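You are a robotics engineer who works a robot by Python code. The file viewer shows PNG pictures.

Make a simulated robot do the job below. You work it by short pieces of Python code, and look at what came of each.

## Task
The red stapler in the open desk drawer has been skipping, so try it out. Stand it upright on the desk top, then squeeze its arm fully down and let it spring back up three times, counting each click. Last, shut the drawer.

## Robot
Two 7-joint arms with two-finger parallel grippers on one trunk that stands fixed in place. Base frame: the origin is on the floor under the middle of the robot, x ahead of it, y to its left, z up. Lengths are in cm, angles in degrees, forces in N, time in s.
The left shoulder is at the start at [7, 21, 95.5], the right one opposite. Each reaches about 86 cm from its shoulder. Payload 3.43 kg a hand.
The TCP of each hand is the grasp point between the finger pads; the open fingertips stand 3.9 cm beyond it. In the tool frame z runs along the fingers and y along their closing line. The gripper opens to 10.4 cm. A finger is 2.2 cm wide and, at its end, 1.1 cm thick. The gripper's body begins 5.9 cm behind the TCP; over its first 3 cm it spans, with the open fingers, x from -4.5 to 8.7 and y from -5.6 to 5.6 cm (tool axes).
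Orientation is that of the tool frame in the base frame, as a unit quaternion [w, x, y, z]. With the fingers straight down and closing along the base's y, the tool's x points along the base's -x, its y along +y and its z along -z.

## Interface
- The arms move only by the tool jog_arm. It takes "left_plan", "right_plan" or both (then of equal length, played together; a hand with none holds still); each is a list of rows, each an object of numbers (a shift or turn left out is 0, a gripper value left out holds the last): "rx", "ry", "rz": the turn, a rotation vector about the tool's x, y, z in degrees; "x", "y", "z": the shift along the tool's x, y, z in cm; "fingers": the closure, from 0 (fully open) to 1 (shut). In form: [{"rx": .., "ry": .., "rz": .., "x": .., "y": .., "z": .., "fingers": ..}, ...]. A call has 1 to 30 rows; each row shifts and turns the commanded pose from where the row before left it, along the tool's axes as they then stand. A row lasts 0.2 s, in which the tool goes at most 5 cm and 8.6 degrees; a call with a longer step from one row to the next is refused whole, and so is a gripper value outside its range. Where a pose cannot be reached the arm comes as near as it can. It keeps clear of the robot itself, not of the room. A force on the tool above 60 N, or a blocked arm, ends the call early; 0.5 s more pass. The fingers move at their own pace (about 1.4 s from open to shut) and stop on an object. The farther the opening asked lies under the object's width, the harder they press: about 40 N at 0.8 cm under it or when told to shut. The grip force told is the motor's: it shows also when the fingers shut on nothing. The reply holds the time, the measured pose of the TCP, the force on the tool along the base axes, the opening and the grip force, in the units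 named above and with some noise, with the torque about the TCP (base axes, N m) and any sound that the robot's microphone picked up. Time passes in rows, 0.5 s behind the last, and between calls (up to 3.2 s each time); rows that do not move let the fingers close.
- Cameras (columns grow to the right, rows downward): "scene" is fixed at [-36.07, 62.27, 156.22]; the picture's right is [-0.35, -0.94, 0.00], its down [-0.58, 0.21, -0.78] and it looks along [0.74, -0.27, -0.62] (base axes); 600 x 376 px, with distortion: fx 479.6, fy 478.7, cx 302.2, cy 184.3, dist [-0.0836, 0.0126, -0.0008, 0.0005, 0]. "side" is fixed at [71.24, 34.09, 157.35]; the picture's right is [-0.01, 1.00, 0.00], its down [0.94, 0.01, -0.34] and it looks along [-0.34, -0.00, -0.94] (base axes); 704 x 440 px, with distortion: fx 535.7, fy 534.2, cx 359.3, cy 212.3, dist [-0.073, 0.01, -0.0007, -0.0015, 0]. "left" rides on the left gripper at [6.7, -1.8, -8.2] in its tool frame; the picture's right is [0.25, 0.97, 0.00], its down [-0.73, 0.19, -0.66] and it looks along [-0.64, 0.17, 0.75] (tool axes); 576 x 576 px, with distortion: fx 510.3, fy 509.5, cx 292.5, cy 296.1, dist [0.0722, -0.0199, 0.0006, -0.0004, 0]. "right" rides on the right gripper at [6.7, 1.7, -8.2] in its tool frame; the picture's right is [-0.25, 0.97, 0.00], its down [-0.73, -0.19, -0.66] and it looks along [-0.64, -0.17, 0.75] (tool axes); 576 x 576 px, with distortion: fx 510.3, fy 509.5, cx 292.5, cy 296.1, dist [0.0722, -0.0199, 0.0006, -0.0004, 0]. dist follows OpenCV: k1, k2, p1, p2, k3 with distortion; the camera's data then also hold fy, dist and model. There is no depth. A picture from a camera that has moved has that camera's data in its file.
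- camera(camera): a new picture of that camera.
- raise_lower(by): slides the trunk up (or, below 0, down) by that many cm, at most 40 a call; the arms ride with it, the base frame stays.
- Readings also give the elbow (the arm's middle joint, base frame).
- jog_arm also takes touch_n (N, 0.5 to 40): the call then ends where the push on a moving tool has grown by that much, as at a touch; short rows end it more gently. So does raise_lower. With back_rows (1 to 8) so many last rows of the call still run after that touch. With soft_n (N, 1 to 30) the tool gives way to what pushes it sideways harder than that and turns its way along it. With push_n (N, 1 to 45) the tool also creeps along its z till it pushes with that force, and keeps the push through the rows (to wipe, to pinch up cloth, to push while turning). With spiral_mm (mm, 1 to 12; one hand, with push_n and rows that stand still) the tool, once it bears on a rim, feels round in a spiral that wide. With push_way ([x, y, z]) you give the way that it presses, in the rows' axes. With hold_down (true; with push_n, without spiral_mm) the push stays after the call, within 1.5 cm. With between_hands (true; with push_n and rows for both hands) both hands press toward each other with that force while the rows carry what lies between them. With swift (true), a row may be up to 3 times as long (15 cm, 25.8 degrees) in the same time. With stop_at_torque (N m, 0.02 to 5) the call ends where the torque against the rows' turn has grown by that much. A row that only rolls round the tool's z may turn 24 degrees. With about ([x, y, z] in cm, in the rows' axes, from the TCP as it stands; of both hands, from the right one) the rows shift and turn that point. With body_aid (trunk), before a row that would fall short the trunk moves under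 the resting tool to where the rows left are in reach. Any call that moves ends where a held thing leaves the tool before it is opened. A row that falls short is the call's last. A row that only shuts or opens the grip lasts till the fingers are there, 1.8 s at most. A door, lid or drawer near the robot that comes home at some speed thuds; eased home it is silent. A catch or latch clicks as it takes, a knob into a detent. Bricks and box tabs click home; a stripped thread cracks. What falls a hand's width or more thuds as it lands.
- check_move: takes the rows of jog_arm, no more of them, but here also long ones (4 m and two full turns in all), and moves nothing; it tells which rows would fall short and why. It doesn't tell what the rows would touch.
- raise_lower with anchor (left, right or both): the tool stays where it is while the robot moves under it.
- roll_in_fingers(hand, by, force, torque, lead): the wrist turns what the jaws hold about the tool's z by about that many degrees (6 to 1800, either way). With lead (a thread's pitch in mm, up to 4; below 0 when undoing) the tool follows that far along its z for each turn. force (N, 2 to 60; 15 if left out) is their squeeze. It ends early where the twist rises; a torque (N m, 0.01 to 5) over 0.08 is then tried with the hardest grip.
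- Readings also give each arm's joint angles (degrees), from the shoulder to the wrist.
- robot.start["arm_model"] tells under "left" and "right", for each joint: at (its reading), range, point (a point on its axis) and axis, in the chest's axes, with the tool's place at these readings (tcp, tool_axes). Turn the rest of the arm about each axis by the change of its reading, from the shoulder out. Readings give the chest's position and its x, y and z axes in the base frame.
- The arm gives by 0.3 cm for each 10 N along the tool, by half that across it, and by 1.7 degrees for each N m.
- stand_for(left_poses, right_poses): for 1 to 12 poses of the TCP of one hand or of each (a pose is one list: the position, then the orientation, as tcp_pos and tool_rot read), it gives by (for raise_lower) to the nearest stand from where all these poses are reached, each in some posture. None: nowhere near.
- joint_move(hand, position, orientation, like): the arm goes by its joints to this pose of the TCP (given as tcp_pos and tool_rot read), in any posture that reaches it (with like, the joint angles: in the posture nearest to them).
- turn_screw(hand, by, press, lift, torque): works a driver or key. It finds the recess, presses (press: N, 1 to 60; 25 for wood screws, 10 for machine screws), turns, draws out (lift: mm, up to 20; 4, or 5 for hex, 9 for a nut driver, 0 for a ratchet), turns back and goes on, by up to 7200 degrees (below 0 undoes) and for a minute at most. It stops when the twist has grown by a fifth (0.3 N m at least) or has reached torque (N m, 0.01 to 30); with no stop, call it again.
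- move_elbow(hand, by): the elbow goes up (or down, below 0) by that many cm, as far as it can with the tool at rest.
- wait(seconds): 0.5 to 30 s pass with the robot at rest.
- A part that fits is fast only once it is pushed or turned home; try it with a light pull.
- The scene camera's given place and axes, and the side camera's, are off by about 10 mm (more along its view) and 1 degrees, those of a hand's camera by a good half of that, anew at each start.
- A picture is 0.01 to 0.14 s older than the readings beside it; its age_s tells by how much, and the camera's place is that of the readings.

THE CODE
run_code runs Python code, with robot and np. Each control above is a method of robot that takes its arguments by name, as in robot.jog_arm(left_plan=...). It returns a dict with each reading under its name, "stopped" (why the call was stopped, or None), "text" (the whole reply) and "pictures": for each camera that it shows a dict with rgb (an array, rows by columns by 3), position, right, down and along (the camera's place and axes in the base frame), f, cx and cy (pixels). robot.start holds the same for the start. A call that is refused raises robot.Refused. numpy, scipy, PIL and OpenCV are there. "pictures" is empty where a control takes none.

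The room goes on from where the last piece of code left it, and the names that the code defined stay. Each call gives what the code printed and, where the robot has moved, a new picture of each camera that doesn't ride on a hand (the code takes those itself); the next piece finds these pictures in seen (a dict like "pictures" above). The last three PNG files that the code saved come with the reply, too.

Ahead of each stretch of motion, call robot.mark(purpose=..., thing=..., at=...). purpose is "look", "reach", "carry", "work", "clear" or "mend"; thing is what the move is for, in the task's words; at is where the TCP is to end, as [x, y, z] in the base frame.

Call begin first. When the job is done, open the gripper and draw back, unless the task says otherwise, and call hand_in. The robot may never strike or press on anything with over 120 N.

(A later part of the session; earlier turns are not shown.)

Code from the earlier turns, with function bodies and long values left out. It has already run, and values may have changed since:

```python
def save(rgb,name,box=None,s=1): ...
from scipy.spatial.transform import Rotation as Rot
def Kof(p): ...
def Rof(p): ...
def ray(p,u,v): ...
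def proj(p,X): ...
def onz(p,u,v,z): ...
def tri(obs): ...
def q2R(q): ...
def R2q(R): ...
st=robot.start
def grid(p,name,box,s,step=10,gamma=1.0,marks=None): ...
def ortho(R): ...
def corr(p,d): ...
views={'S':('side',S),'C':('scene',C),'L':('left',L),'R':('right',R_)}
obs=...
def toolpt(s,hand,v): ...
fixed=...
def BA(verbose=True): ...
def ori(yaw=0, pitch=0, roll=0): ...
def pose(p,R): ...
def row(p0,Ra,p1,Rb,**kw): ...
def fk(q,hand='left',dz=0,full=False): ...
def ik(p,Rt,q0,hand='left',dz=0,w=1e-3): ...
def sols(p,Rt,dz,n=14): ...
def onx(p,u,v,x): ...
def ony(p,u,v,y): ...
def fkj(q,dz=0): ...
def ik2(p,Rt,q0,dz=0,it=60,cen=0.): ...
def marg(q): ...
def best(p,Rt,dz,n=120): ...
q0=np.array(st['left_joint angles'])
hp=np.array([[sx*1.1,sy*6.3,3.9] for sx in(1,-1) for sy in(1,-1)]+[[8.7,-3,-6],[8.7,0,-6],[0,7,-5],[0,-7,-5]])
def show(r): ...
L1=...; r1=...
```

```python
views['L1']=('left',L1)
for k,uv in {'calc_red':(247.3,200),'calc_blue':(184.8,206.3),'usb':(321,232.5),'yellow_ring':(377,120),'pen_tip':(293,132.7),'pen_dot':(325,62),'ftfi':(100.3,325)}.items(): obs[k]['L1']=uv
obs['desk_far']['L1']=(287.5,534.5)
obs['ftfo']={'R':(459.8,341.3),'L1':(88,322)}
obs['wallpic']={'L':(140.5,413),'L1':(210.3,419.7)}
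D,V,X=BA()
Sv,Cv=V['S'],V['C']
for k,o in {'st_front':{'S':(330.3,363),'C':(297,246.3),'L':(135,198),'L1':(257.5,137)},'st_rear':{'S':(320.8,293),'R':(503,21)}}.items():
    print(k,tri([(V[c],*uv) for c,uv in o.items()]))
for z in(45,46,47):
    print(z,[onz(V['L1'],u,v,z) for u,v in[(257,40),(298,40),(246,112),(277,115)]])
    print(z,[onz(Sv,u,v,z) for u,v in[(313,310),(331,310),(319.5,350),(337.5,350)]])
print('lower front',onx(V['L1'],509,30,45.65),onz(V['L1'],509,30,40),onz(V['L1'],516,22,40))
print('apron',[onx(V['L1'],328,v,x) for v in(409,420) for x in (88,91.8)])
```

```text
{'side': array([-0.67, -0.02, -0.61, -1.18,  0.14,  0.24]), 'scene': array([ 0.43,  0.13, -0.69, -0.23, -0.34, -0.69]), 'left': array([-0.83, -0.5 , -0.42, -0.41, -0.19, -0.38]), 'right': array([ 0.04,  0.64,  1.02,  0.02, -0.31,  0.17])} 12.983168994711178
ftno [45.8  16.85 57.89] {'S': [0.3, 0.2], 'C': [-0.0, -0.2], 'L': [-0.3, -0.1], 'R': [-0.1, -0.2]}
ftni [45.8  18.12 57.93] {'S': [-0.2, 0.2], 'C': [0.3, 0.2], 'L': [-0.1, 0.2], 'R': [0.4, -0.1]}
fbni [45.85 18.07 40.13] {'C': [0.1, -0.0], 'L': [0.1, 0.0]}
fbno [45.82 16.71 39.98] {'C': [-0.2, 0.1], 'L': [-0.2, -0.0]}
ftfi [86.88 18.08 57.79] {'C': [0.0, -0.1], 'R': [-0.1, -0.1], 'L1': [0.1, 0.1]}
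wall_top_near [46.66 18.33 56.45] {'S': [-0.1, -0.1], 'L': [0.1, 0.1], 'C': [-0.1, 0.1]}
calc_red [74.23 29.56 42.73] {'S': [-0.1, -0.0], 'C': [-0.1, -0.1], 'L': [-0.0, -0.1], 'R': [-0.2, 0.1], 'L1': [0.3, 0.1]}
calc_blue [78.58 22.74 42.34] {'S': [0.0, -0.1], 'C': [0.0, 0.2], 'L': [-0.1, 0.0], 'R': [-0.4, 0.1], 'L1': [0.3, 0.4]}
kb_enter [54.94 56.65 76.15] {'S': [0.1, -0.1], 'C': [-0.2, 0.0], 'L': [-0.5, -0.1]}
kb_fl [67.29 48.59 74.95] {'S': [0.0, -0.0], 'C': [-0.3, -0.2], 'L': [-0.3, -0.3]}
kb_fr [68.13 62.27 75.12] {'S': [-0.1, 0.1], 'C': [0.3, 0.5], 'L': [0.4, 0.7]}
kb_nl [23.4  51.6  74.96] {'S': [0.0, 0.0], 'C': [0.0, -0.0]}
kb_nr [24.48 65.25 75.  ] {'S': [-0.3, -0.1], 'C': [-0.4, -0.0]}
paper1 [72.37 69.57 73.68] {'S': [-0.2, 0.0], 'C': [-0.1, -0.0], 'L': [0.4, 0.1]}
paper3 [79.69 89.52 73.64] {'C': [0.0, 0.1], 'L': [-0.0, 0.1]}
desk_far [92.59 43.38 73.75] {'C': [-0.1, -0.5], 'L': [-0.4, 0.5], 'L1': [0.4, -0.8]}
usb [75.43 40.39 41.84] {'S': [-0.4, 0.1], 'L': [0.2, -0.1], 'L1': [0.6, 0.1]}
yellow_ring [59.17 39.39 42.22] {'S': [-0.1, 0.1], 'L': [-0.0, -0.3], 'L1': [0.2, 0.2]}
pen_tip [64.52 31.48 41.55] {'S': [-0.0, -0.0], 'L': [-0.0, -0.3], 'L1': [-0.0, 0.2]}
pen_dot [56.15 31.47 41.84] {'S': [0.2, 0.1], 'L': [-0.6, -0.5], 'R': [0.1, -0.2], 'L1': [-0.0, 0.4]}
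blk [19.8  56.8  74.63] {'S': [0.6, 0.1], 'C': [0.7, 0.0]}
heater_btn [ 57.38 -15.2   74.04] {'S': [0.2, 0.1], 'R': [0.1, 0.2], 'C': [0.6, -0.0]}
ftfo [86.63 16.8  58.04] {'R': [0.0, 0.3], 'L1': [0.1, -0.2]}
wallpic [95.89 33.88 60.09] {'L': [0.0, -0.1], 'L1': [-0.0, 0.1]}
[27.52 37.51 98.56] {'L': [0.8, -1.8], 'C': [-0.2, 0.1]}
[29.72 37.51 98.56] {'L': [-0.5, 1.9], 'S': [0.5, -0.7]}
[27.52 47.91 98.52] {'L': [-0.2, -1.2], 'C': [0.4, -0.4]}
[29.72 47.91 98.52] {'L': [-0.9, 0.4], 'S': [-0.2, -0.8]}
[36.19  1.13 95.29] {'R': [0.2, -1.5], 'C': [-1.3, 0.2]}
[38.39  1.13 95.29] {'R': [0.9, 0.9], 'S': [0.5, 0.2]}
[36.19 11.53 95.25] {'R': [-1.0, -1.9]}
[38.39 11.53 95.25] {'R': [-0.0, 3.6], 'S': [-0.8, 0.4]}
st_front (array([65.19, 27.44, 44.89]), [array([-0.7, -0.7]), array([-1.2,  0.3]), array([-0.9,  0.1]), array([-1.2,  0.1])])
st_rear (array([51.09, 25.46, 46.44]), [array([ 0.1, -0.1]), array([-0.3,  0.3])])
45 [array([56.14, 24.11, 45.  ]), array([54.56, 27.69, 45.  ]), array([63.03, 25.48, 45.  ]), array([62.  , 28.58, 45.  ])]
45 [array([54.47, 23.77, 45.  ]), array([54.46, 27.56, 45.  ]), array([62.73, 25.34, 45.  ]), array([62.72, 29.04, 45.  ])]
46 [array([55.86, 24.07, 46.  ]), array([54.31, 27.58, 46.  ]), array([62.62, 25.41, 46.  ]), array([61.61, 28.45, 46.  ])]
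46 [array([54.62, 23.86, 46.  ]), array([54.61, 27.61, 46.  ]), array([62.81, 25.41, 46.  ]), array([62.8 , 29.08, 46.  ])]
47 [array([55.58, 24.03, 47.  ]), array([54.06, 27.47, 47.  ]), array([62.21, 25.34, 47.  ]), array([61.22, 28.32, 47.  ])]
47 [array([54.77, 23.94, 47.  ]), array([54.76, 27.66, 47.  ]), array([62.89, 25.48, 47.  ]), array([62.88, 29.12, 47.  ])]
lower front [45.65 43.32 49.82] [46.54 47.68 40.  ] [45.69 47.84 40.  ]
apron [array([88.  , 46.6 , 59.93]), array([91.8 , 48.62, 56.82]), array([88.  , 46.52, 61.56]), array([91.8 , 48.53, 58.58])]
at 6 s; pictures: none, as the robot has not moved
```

```python
from scipy.spatial.transform import Slerp
from scipy.ndimage import gaussian_filter1d
def cur(r): return np.array(r['left_tcp_pos'],float),q2R(r['left_tool_rot'])
def path(p0,Ra,wps,step=4.,rot=7.,blend=0.,ease=True):
    Ps=[np.array(p0,float)]+[np.array(w[0],float) for w in wps];Rs=[Ra]+[w[1] for w in wps]
    d=[max(np.linalg.norm(Ps[i+1]-Ps[i])/step,np.degrees(Rot.from_matrix(Rs[i].T@Rs[i+1]).magnitude())/rot,1e-6) for i in range(len(wps))]
    s=np.r_[0,np.cumsum(d)];tot=s[-1];sl=Slerp(s,Rot.from_matrix(Rs))
    N=400;g=np.linspace(0,tot,N);PP=np.array([np.interp(g,s,np.array(Ps)[:,k]) for k in range(3)]).T
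    if blend:
        ext=np.vstack([2*PP[0]-PP[:0:-1],PP,2*PP[-1]-PP[-2::-1]])
        PP=gaussian_filter1d(ext,blend/step/tot*N,axis=0)[N-1:2*N-1]
    if ease:
        n=1
        while True:
            w=np.minimum(1,np.minimum(np.arange(1,n+1),np.arange(n,0,-1))/2.6)
            if w.sum()>=tot:break
            n+=1
    else: w=np.ones(int(np.ceil(tot)))
    u=np.clip(np.cumsum(w)/w.sum()*tot,0,tot)
    return [(np.array([np.interp(a,g,PP[:,k]) for k in range(3)]),sl(a).as_matrix()) for a in u]
def rows(p0,Ra,ps,f0=None,f1=None,fa=0,fb=1):
    out=[];n=len(ps)
    for i,(p,Rb) in enumerate(ps):
        kw={}
        if f1 is not None: kw['fingers']=float(f0+(f1-f0)*np.clip(((i+1)/n-fa)/(fb-fa),0,1))
        out.append(row(p0,Ra,p,Rb,**kw));p0,Ra=p,Rb
    return out
def fo(w): return 1-w/10.4
p0,Ra=cur(r1)
pl=rows(p0,Ra,path(p0,Ra,[([57.5,26.3,64],ori(9.5)),([58.1,26.4,54],ori(9.5))],blend=3),0,fo(6.0),0,.7)
ck=robot.check_move(left_plan=pl);print(len(pl),ck['text'])
if 'short' not in ck['text'] or 'no' in ck['text'][:30]:
    robot.mark(purpose='reach',thing='red stapler',at=[58.1,26.4,45.6])
    r=robot.jog_arm(left_plan=pl);show(r);r2=r
    L2=robot.camera(camera='left')['pictures']['left']
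    V2=corr(L2,D['left'])
    grid(L2,'a.png',(0,0,576,576),2,40,0.65,marks=proj(V2,[X['pen_tip'],X['calc_red'],X['usb'],X['calc_blue'],[65.19,27.44,44.89]]))
```

```text
12 every row is in reach
stopped None
time_s 8.7
left_tcp_pos [58.27, 26.41, 54.04]
left_tool_rot [-0.002, -0.085, 0.996, 0.002]
left_contact_force [0.9, 0.2, 0.6]
left_torque [-0.04, -0.01, -0.04]
left_opening 6.02
left_grip_force 0.1
left_joint angles [86.8, 27.0, -120.4, 66.1, -59.6, 9.5, 142.2]
left_elbow [39.8, 34.71, 92.5]
chest position [0.47, 0.2, 95.68]
>> left joints allow a turn about the tool's z of [330.0, -40.0]
at 9 s; pictures: scene, side, a.png
```

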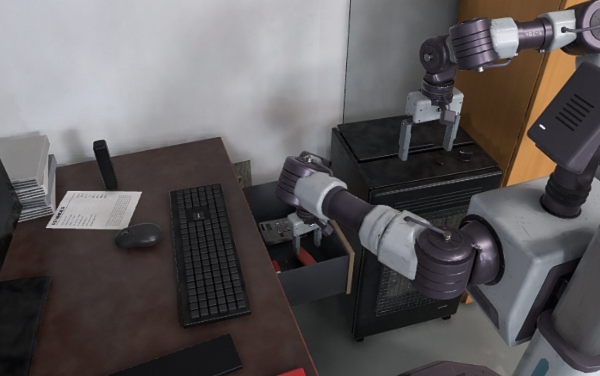

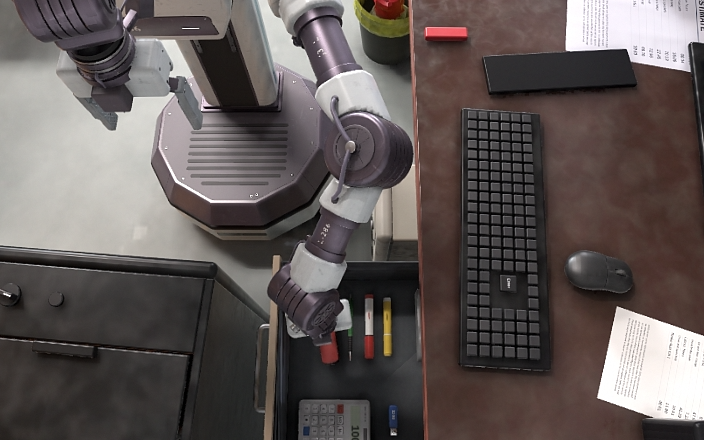

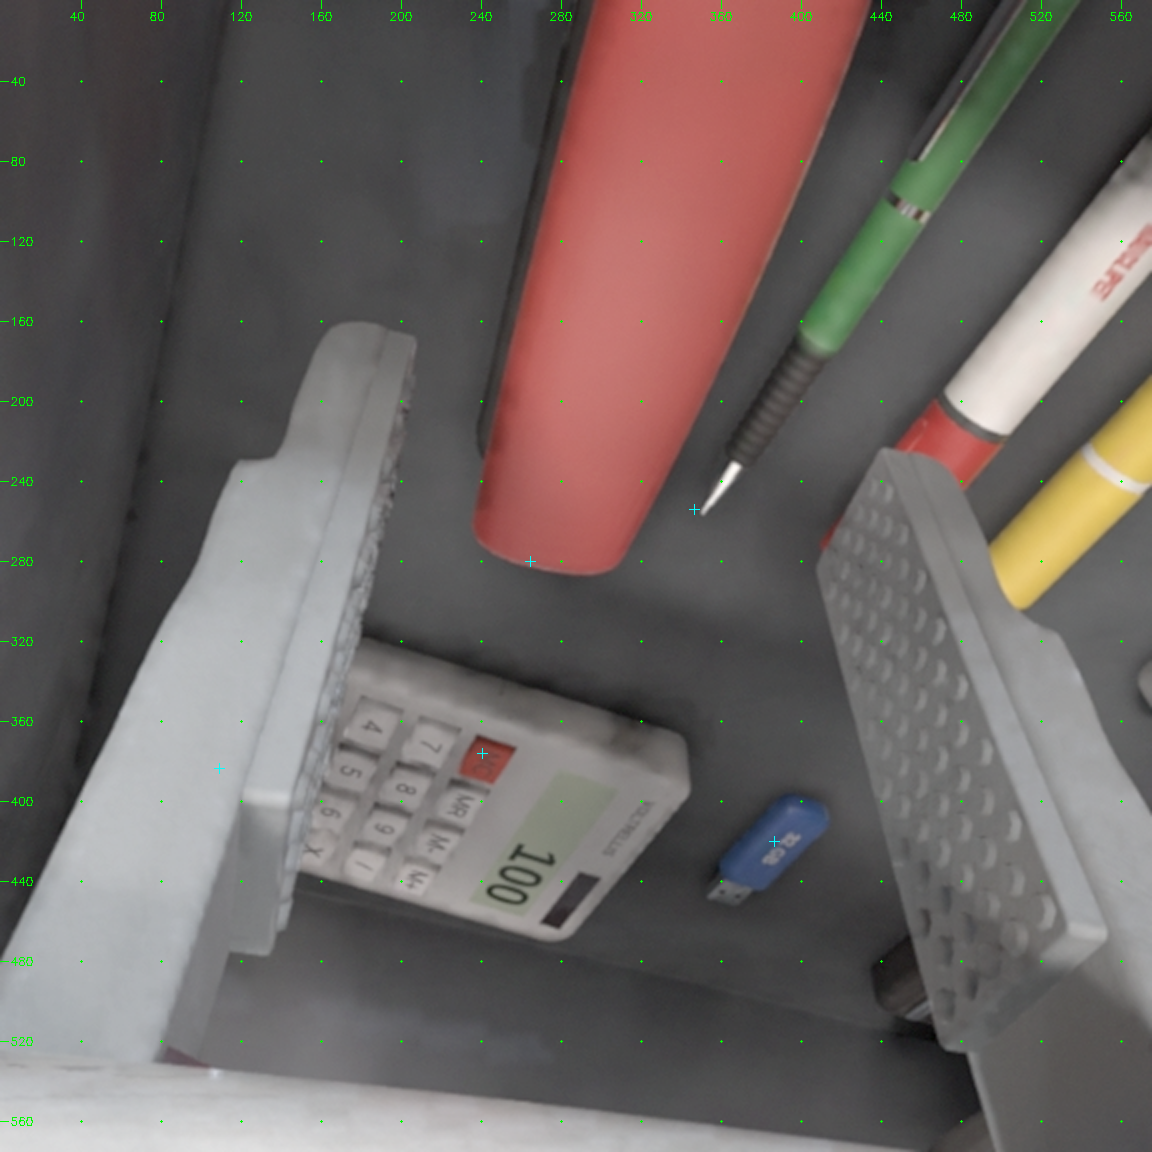

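```python
views['L2']=('left',L2)
for k,uv in {'calc_red':(243.5,379),'usb':(390,423.5),'pen_tip':(350.5,256),'pen_dot':(454.5,103.5),'yellow_ring':(557,236)}.items(): obs[k]['L2']=uv
fixed+= [(toolpt(r2,'left',[1.1,-3.01,3.9]),{'L2':(207.5,167.5)}),(toolpt(r2,'left',[1.1,3.01,3.9]),{'L2':(440,223)}),(toolpt(r2,'left',[-1.1,3.01,3.9]),{'L2':(407.5,283)})]
D,V,X=BA(False);print(D)
for k in ('calc_red','usb','pen_tip','pen_dot','yellow_ring','wall_top_near','paper1','ftno'):print(k,X[k])
Sv,Cv=V['S'],V['C']
p0,Ra=cur(r2)
for z in(44.5,45,45.5,46):
    print(z,[Ra.T@(onz(V['L2'],u,v,z)-p0) for u,v in[(297,0),(433,0),(270,110),(390,110),(240,240),(322,245),(273,285)]])
print('base edge',[Ra.T@(onz(V['L2'],u,v,42.3)-p0) for u,v in[(279,40),(260,120),(238,212)]])
print('floor edge far',onx(V['L2'],300,478,85.7),onx(V['L1'],250,268,85.7),'near',onx(Sv,350,279,46.9))
```

```text
{'side': array([-0.83,  0.15, -0.57, -1.03,  0.27,  0.22]), 'scene': array([ 0.48,  0.03, -0.66, -0.31, -0.37, -0.64]), 'left': array([-0.85, -0.67, -0.36, -0.5 , -0.11, -0.3 ]), 'right': array([ 0.02,  0.67,  1.03,  0.18, -0.23,  0.24])}
calc_red [74.07 29.68 42.85]
usb [75.24 40.48 42.06]
pen_tip [64.38 31.6  41.62]
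pen_dot [56.02 31.57 41.91]
yellow_ring [59.08 39.47 42.21]
wall_top_near [46.57 18.44 56.42]
paper1 [72.33 69.6  73.66]
ftno [45.72 16.96 57.84]
44.5 [array([ 3.69, -1.6 ,  9.55]), array([4.69, 2.33, 9.57]), array([ 0.3 , -1.65,  9.53]), array([1.34, 2.35, 9.56]), array([-5.32, -1.64,  9.51]), array([-4.69,  1.75,  9.53]), array([-7.37,  0.26,  9.51])]
45 [array([ 3.79, -1.63,  9.05]), array([4.77, 2.19, 9.07]), array([ 0.5 , -1.68,  9.03]), array([1.5 , 2.21, 9.06]), array([-4.96, -1.66,  9.01]), array([-4.35,  1.63,  9.03]), array([-6.95,  0.18,  9.02])]
45.5 [array([ 3.89, -1.66,  8.55]), array([4.84, 2.05, 8.57]), array([ 0.7 , -1.7 ,  8.54]), array([1.67, 2.07, 8.56]), array([-4.6 , -1.69,  8.52]), array([-4.01,  1.5 ,  8.53]), array([-6.53,  0.1 ,  8.52])]
46 [array([ 3.99, -1.69,  8.05]), array([4.91, 1.91, 8.07]), array([ 0.89, -1.73,  8.04]), array([1.84, 1.92, 8.06]), array([-4.24, -1.72,  8.02]), array([-3.67,  1.38,  8.03]), array([-6.12,  0.02,  8.02])]
base edge [array([ 1.91, -1.77, 11.74]), array([-1.05, -1.82, 11.73]), array([-5.41, -1.89, 11.71])]
floor edge far [85.7  38.8  41.05] [85.7  34.07 40.71] near [46.9  31.56 41.3 ]
at 9 s; pictures: none, as the robot has not moved
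```

```python
robot.mark(purpose='reach',thing='red stapler',at=[58.2,26.5,45.65])
p0,Ra=cur(r2)
pl=rows(p0,Ra,path(p0,Ra,[([58.2,26.5,45.65],ori(9))],step=2),fo(6),fo(5.5),0,.3)
r=robot.jog_arm(left_plan=pl);show(r);r3=r
if r['stopped'] is None and np.linalg.norm(r['left_contact_force'])<3:
    L3=robot.camera(camera='left')['pictures']['left']
    r=robot.jog_arm(left_plan=[dict(fingers=fo(3.0))]);show(r);r4=r
L4=robot.camera(camera='left')['pictures']['left']
grid(L3,'a.png',(0,0,576,576),1.5,40,0.65);grid(L4,'b.png',(0,0,576,576),1.5,40,0.65)
```

```text
stopped None
time_s 10.5
left_tcp_pos [58.03, 26.46, 45.6]
left_tool_rot [0.001, -0.08, 0.997, -0.001]
left_contact_force [-0.1, -0.6, 0.4]
left_torque [-0.01, -0.01, -0.02]
left_opening 5.46
left_grip_force 0.1
left_joint angles [76.0, 21.9, -121.1, 52.3, -52.6, 10.1, 136.7]
left_elbow [39.48, 31.8, 85.99]
chest position [0.47, 0.2, 95.68]
>> left joints allow a turn about the tool's z of [320.0, -320.0]
stopped None
time_s 11.8
left_tcp_pos [58.06, 26.38, 45.54]
left_tool_rot [-0.001, -0.077, 0.997, -0.001]
left_contact_force [0.3, 2.0, 0.3]
left_torque [-0.01, -0.02, -0.01]
left_opening 3.57
left_grip_force 23.3
left_joint angles [76.0, 21.8, -121.3, 51.9, -52.5, 10.4, 136.2]
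left_elbow [39.47, 31.6, 85.95]
chest position [0.46, 0.21, 95.68]
>> left_mean force [0.2, 0.83, 0.18]
>> right_mean force [0.13, -0.33, -0.08]
>> left joints allow a turn about the tool's z of [320.0, -320.0]
at 12 s; pictures: scene, side, a.png, b.png
```

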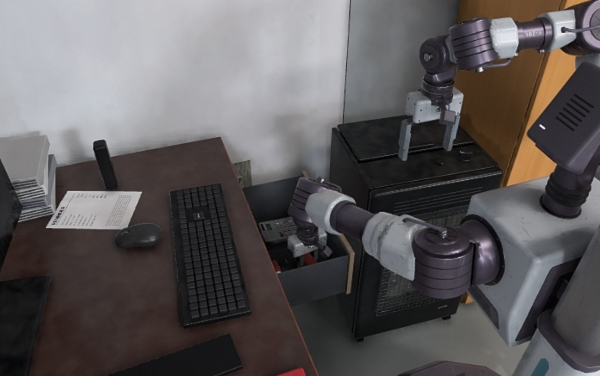

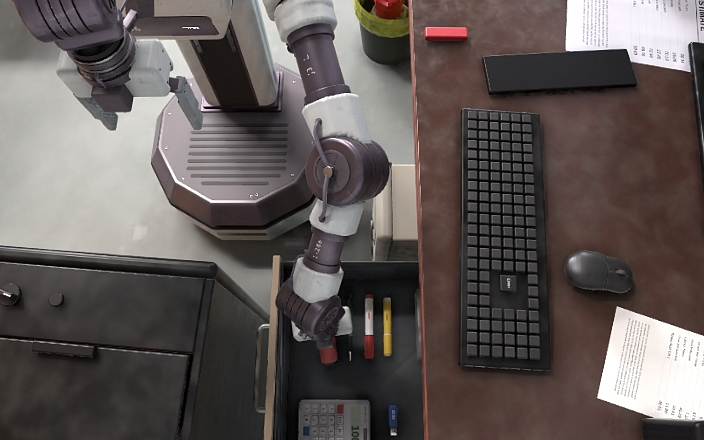

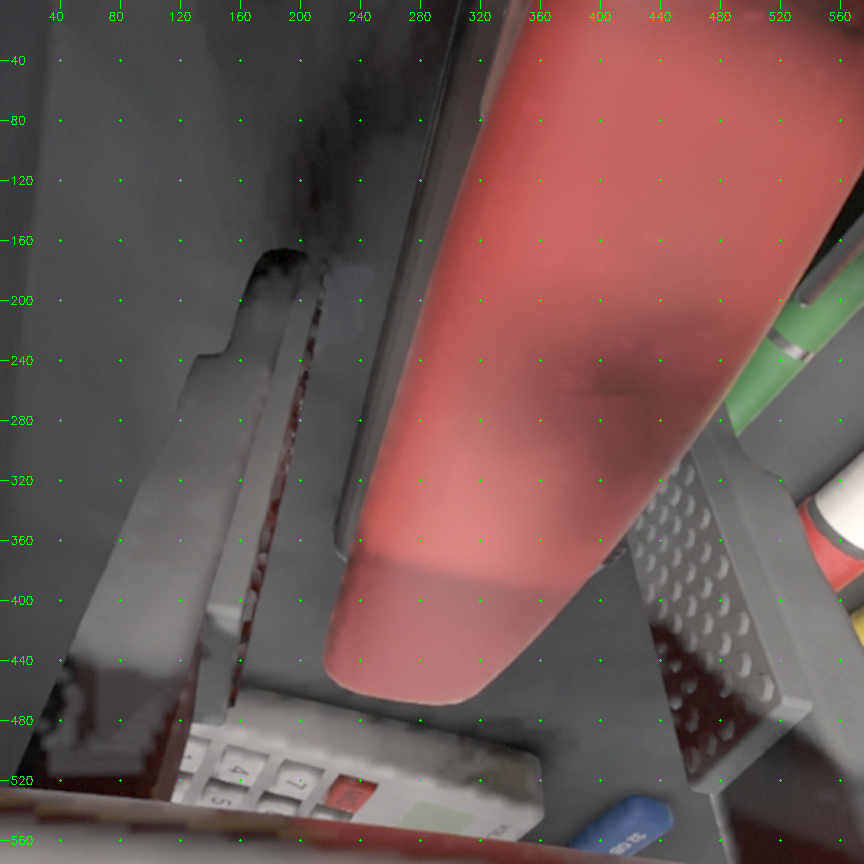

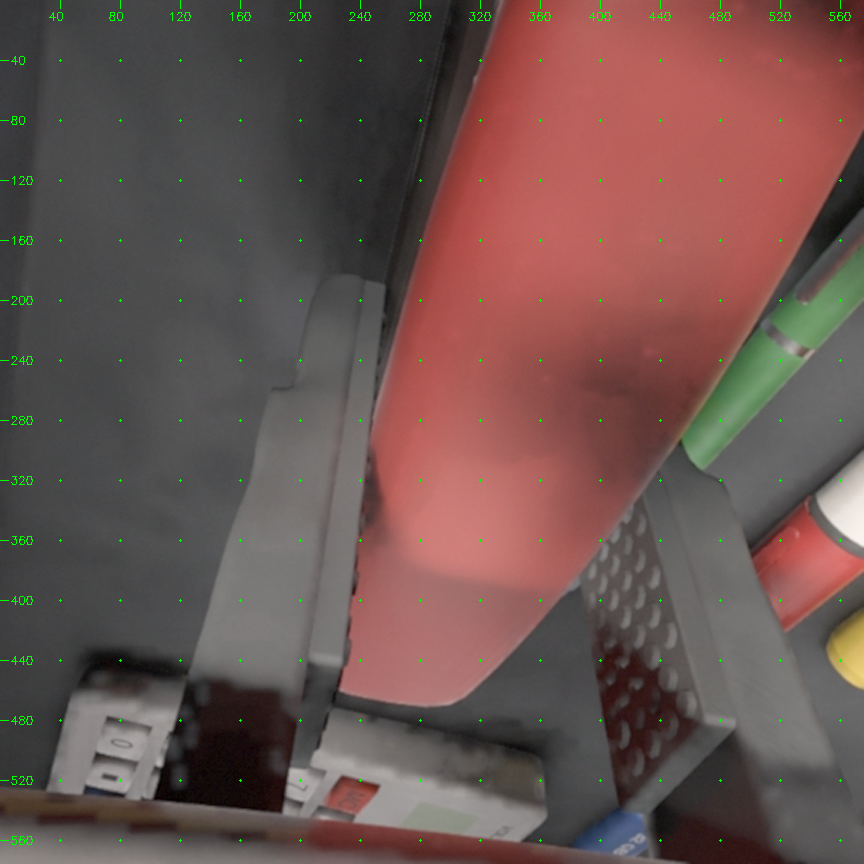

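```python
robot.mark(purpose='carry',thing='red stapler',at=[31.5,71.5,78.1])
r=robot.raise_lower(by=26);show(r);r5=r
L5=robot.camera(camera='left')['pictures']['left']
R5=robot.camera(camera='right')['pictures']['right']
C5=robot.camera(camera='scene')['pictures']['scene']
grid(L5,'a.png',(0,0,576,576),1.5,40,0.65);grid(R5,'b.png',(276,0,576,300),3,20,0.65);grid(C5,'c.png',(250,130,370,230),8,10,0.65)
p0,Ra=cur(r5)
ps=path(p0,Ra,[([53,32,85.5],ori(9)),([44,52,86.5],ori(9)),([31.5,71.5,86],ori(9)),([31.5,71.5,79.3],ori(9))],blend=3,step=3.6)
pl=rows(p0,Ra,ps);print(len(pl),robot.check_move(left_plan=pl)['text'])
print(np.array([p for p,_ in ps]))
```

```text
stopped None
time_s 15.7
left_tcp_pos [58.1, 26.44, 71.59]
left_tool_rot [-0.002, -0.076, 0.997, -0.001]
left_contact_force [0.3, 1.2, -2.4]
left_torque [-0.01, 0.02, 0.03]
left_opening 3.57
left_grip_force 23.1
left_joint angles [77.3, 21.9, -124.1, 53.7, -50.8, 11.6, 138.4]
left_elbow [39.79, 32.13, 112.06]
chest position [0.45, 0.21, 121.35]
21 every row is in reach
[[57.67 26.91 72.77]
 [56.8  27.86 75.14]
 [55.67 29.09 78.22]
 [54.53 30.36 81.24]
 [53.35 31.93 83.82]
 [52.05 34.26 85.27]
 [50.65 37.24 85.73]
 [49.21 40.42 85.92]
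 [47.78 43.61 86.08]
 [46.34 46.8  86.24]
 [44.85 49.96 86.37]
 [43.21 53.05 86.43]
 [41.4  56.04 86.39]
 [39.52 58.99 86.32]
 [37.63 61.94 86.25]
 [35.74 64.89 86.17]
 [33.9  67.76 86.  ]
 [32.4  70.09 85.21]
 [31.67 71.24 83.04]
 [31.52 71.46 80.61]
 [31.5  71.5  79.3 ]]
at 16 s; pictures: scene, side, a.png, b.png, c.png
```

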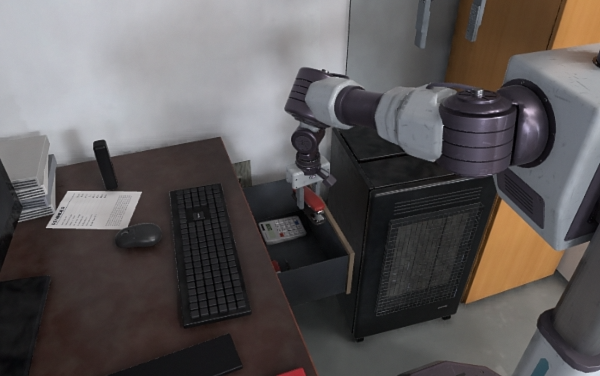

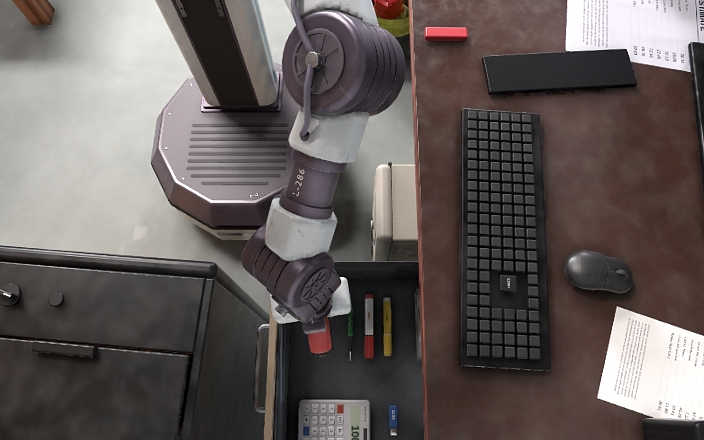

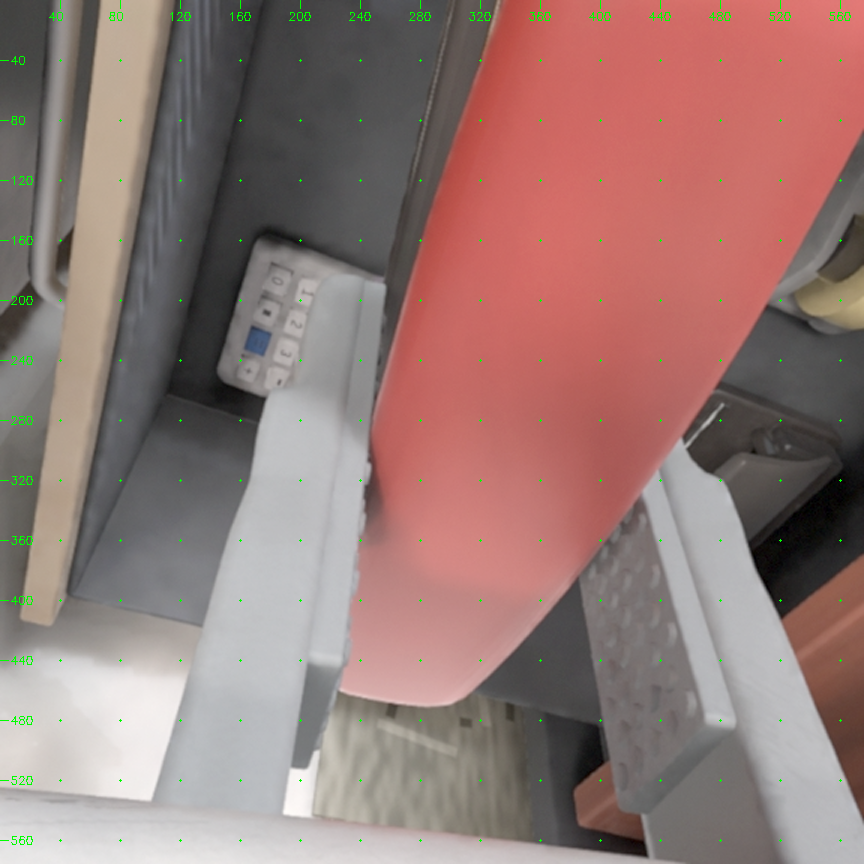

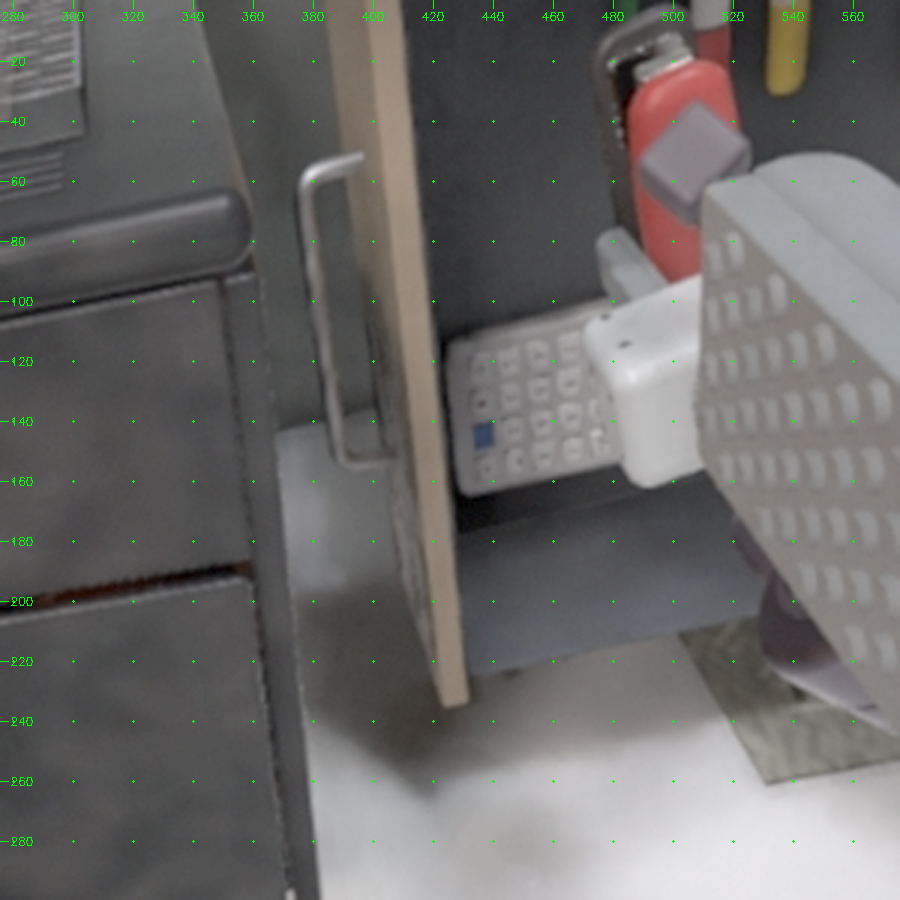

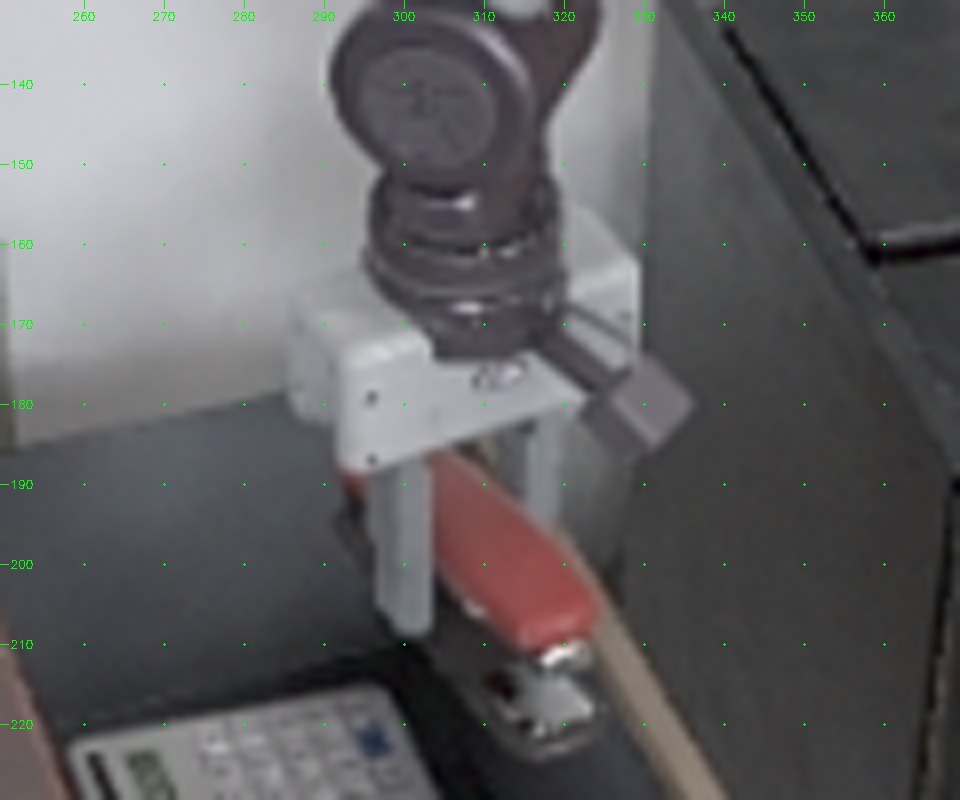

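```python
p0,Ra=cur(r5)
ps=path(p0,Ra,[([53,32,85.5],ori(9)),([44,52,86.5],ori(9)),([32.5,71.8,86],ori(9)),([32.5,71.8,79.3],ori(9))],blend=3,step=3.6)
pl=rows(p0,Ra,ps);ck=robot.check_move(left_plan=pl)['text'];print(ck)
if ck.startswith('every row'):
    robot.mark(purpose='carry',thing='red stapler',at=[32.5,71.8,78.0])
    r=robot.jog_arm(left_plan=pl);show(r);r6=r
    if r['stopped'] is None and r['left_contact_force'][2]<0:
        r=robot.jog_arm(left_plan=[dict(z=.25)]*10,touch_n=3);show(r);r7=r
C7=robot.camera(camera='scene')['pictures']['scene'];S7=robot.camera(camera='side')['pictures']['side'];L7=robot.camera(camera='left')['pictures']['left']
grid(L7,'a.png',(0,0,576,576),1.5,40,0.65);grid(S7,'b.png',(520,80,680,230),6,10,0.65);grid(C7,'c.png',(70,220,210,350),7,10,0.65)
```

```text
every row is in reach
stopped None
time_s 21.1
left_tcp_pos [32.02, 71.71, 79.26]
left_tool_rot [0.003, -0.081, 0.997, 0.001]
left_contact_force [-0.2, -0.6, -1.7]
left_torque [0.0, 0.0, 0.01]
left_opening 3.57
left_grip_force 23.0
left_joint angles [75.4, 74.2, -118.9, 45.3, -53.3, 25.4, 80.0]
left_elbow [18.03, 54.59, 117.17]
chest position [0.33, 0.51, 121.52]
>> left joints allow a turn about the tool's z of [260.0, -130.0]
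stopped stopped in row 7 (left hand): the force on the tool changed by as much as was asked; the commanded pose now lies on the row's line, as far along as the tool got
time_s 23.1
left_tcp_pos [32.08, 71.73, 77.95]
left_tool_rot [0.002, -0.081, 0.997, 0.0]
left_contact_force [0.3, -0.5, -0.4]
left_torque [-0.05, 0.05, 0.05]
left_opening 3.57
left_grip_force 23.1
left_joint angles [71.9, 72.5, -118.5, 43.0, -50.9, 27.3, 81.0]
left_elbow [19.1, 54.24, 116.06]
chest position [0.34, 0.48, 121.52]
>> left joints allow a turn about the tool's z of [260.0, -120.0]
>> stopped in row 7 (left hand) the force on the tool changed by as much as was asked; the commanded pose now lies on the row's line, as far along as the tool got
at 23 s; pictures: scene, side, a.png, b.png, c.png
```

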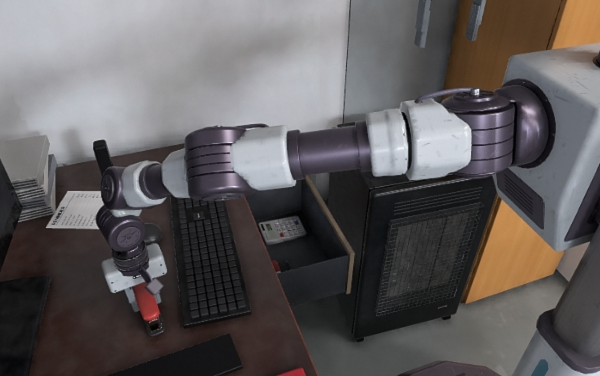

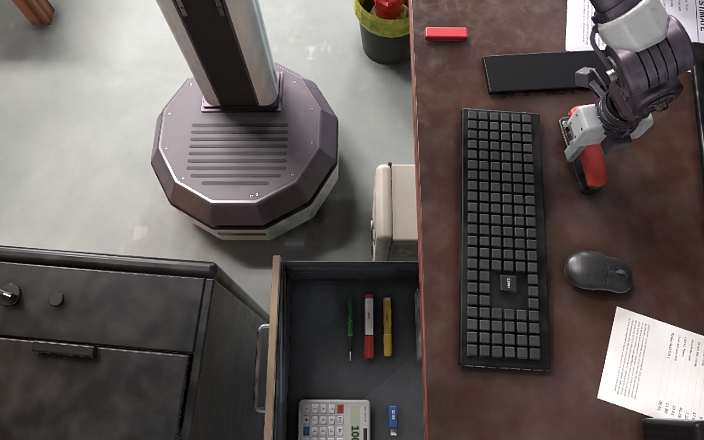

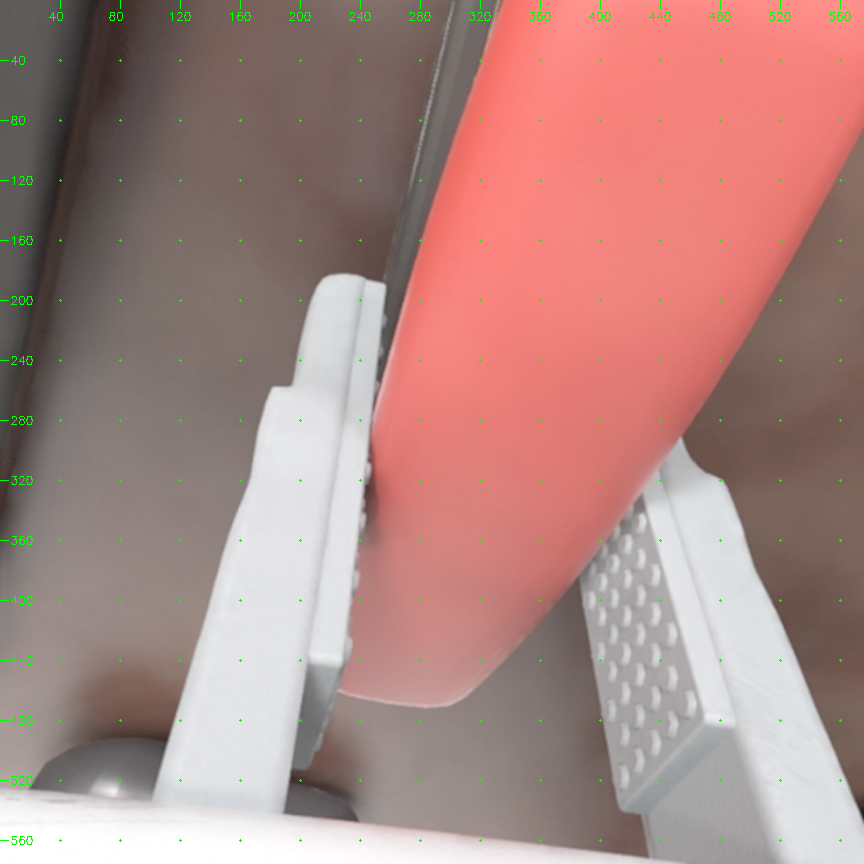

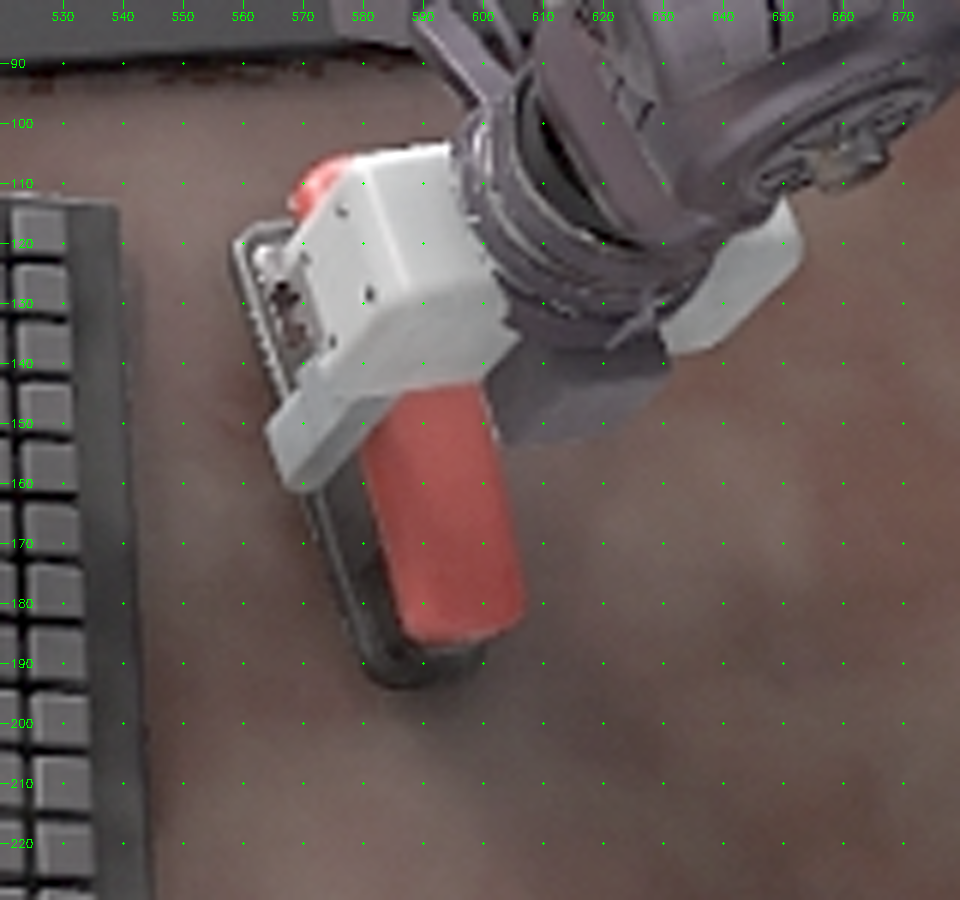

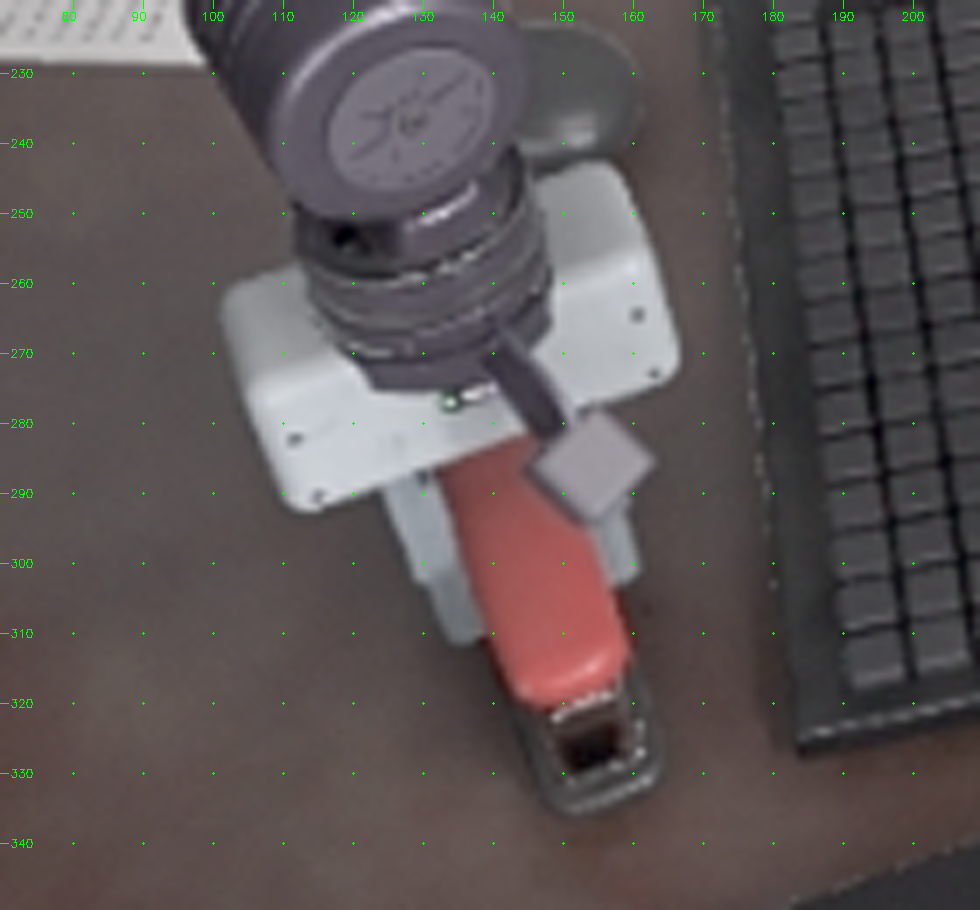

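```python
pS,RS=cur(r7); RS=ori(9.2)
nose=pS+RS@np.array([4.9,0,0])
robot.mark(purpose='clear',thing='red stapler',at=[float(nose[0]),float(nose[1]),85.5])
pl=[dict(fingers=fo(5.4))]+[dict(z=-1),dict(z=-2),dict(z=-2.3),dict(z=-1.7,x=.4),dict(z=-.8,x=1.2,fingers=.7),dict(z=0,x=1.6,fingers=1),dict(x=1.1,z=.1),dict(x=.6,z=.2)]
print(robot.check_move(left_plan=pl)['text'])
r=robot.jog_arm(left_plan=pl);show(r);r8=r
C8=robot.camera(camera='scene')['pictures']['scene'];S8=robot.camera(camera='side')['pictures']['side'];L8=robot.camera(camera='left')['pictures']['left']
grid(L8,'a.png',(0,0,576,576),1.5,40,0.65);grid(S8,'b.png',(520,70,680,220),6,10,0.65);grid(C8,'c.png',(70,220,210,350),7,10,0.65)
print(nose)
```

```text
every row is in reach
stopped None
time_s 25.5
left_tcp_pos [27.24, 70.82, 85.55]
left_tool_rot [0.003, -0.079, 0.997, 0.0]
left_contact_force [-0.7, -0.6, -0.1]
left_torque [-0.01, 0.04, 0.0]
left_opening 0.0
left_grip_force 33.3
left_joint angles [90.7, 89.1, -113.8, 62.2, -68.8, 10.5, 74.3]
left_elbow [10.37, 56.38, 120.29]
chest position [0.29, 0.37, 121.54]
>> left joints allow a turn about the tool's z of [240.0, -90.0]
[27.24 70.95 77.95]
at 26 s; pictures: scene, side, a.png, b.png, c.png
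```

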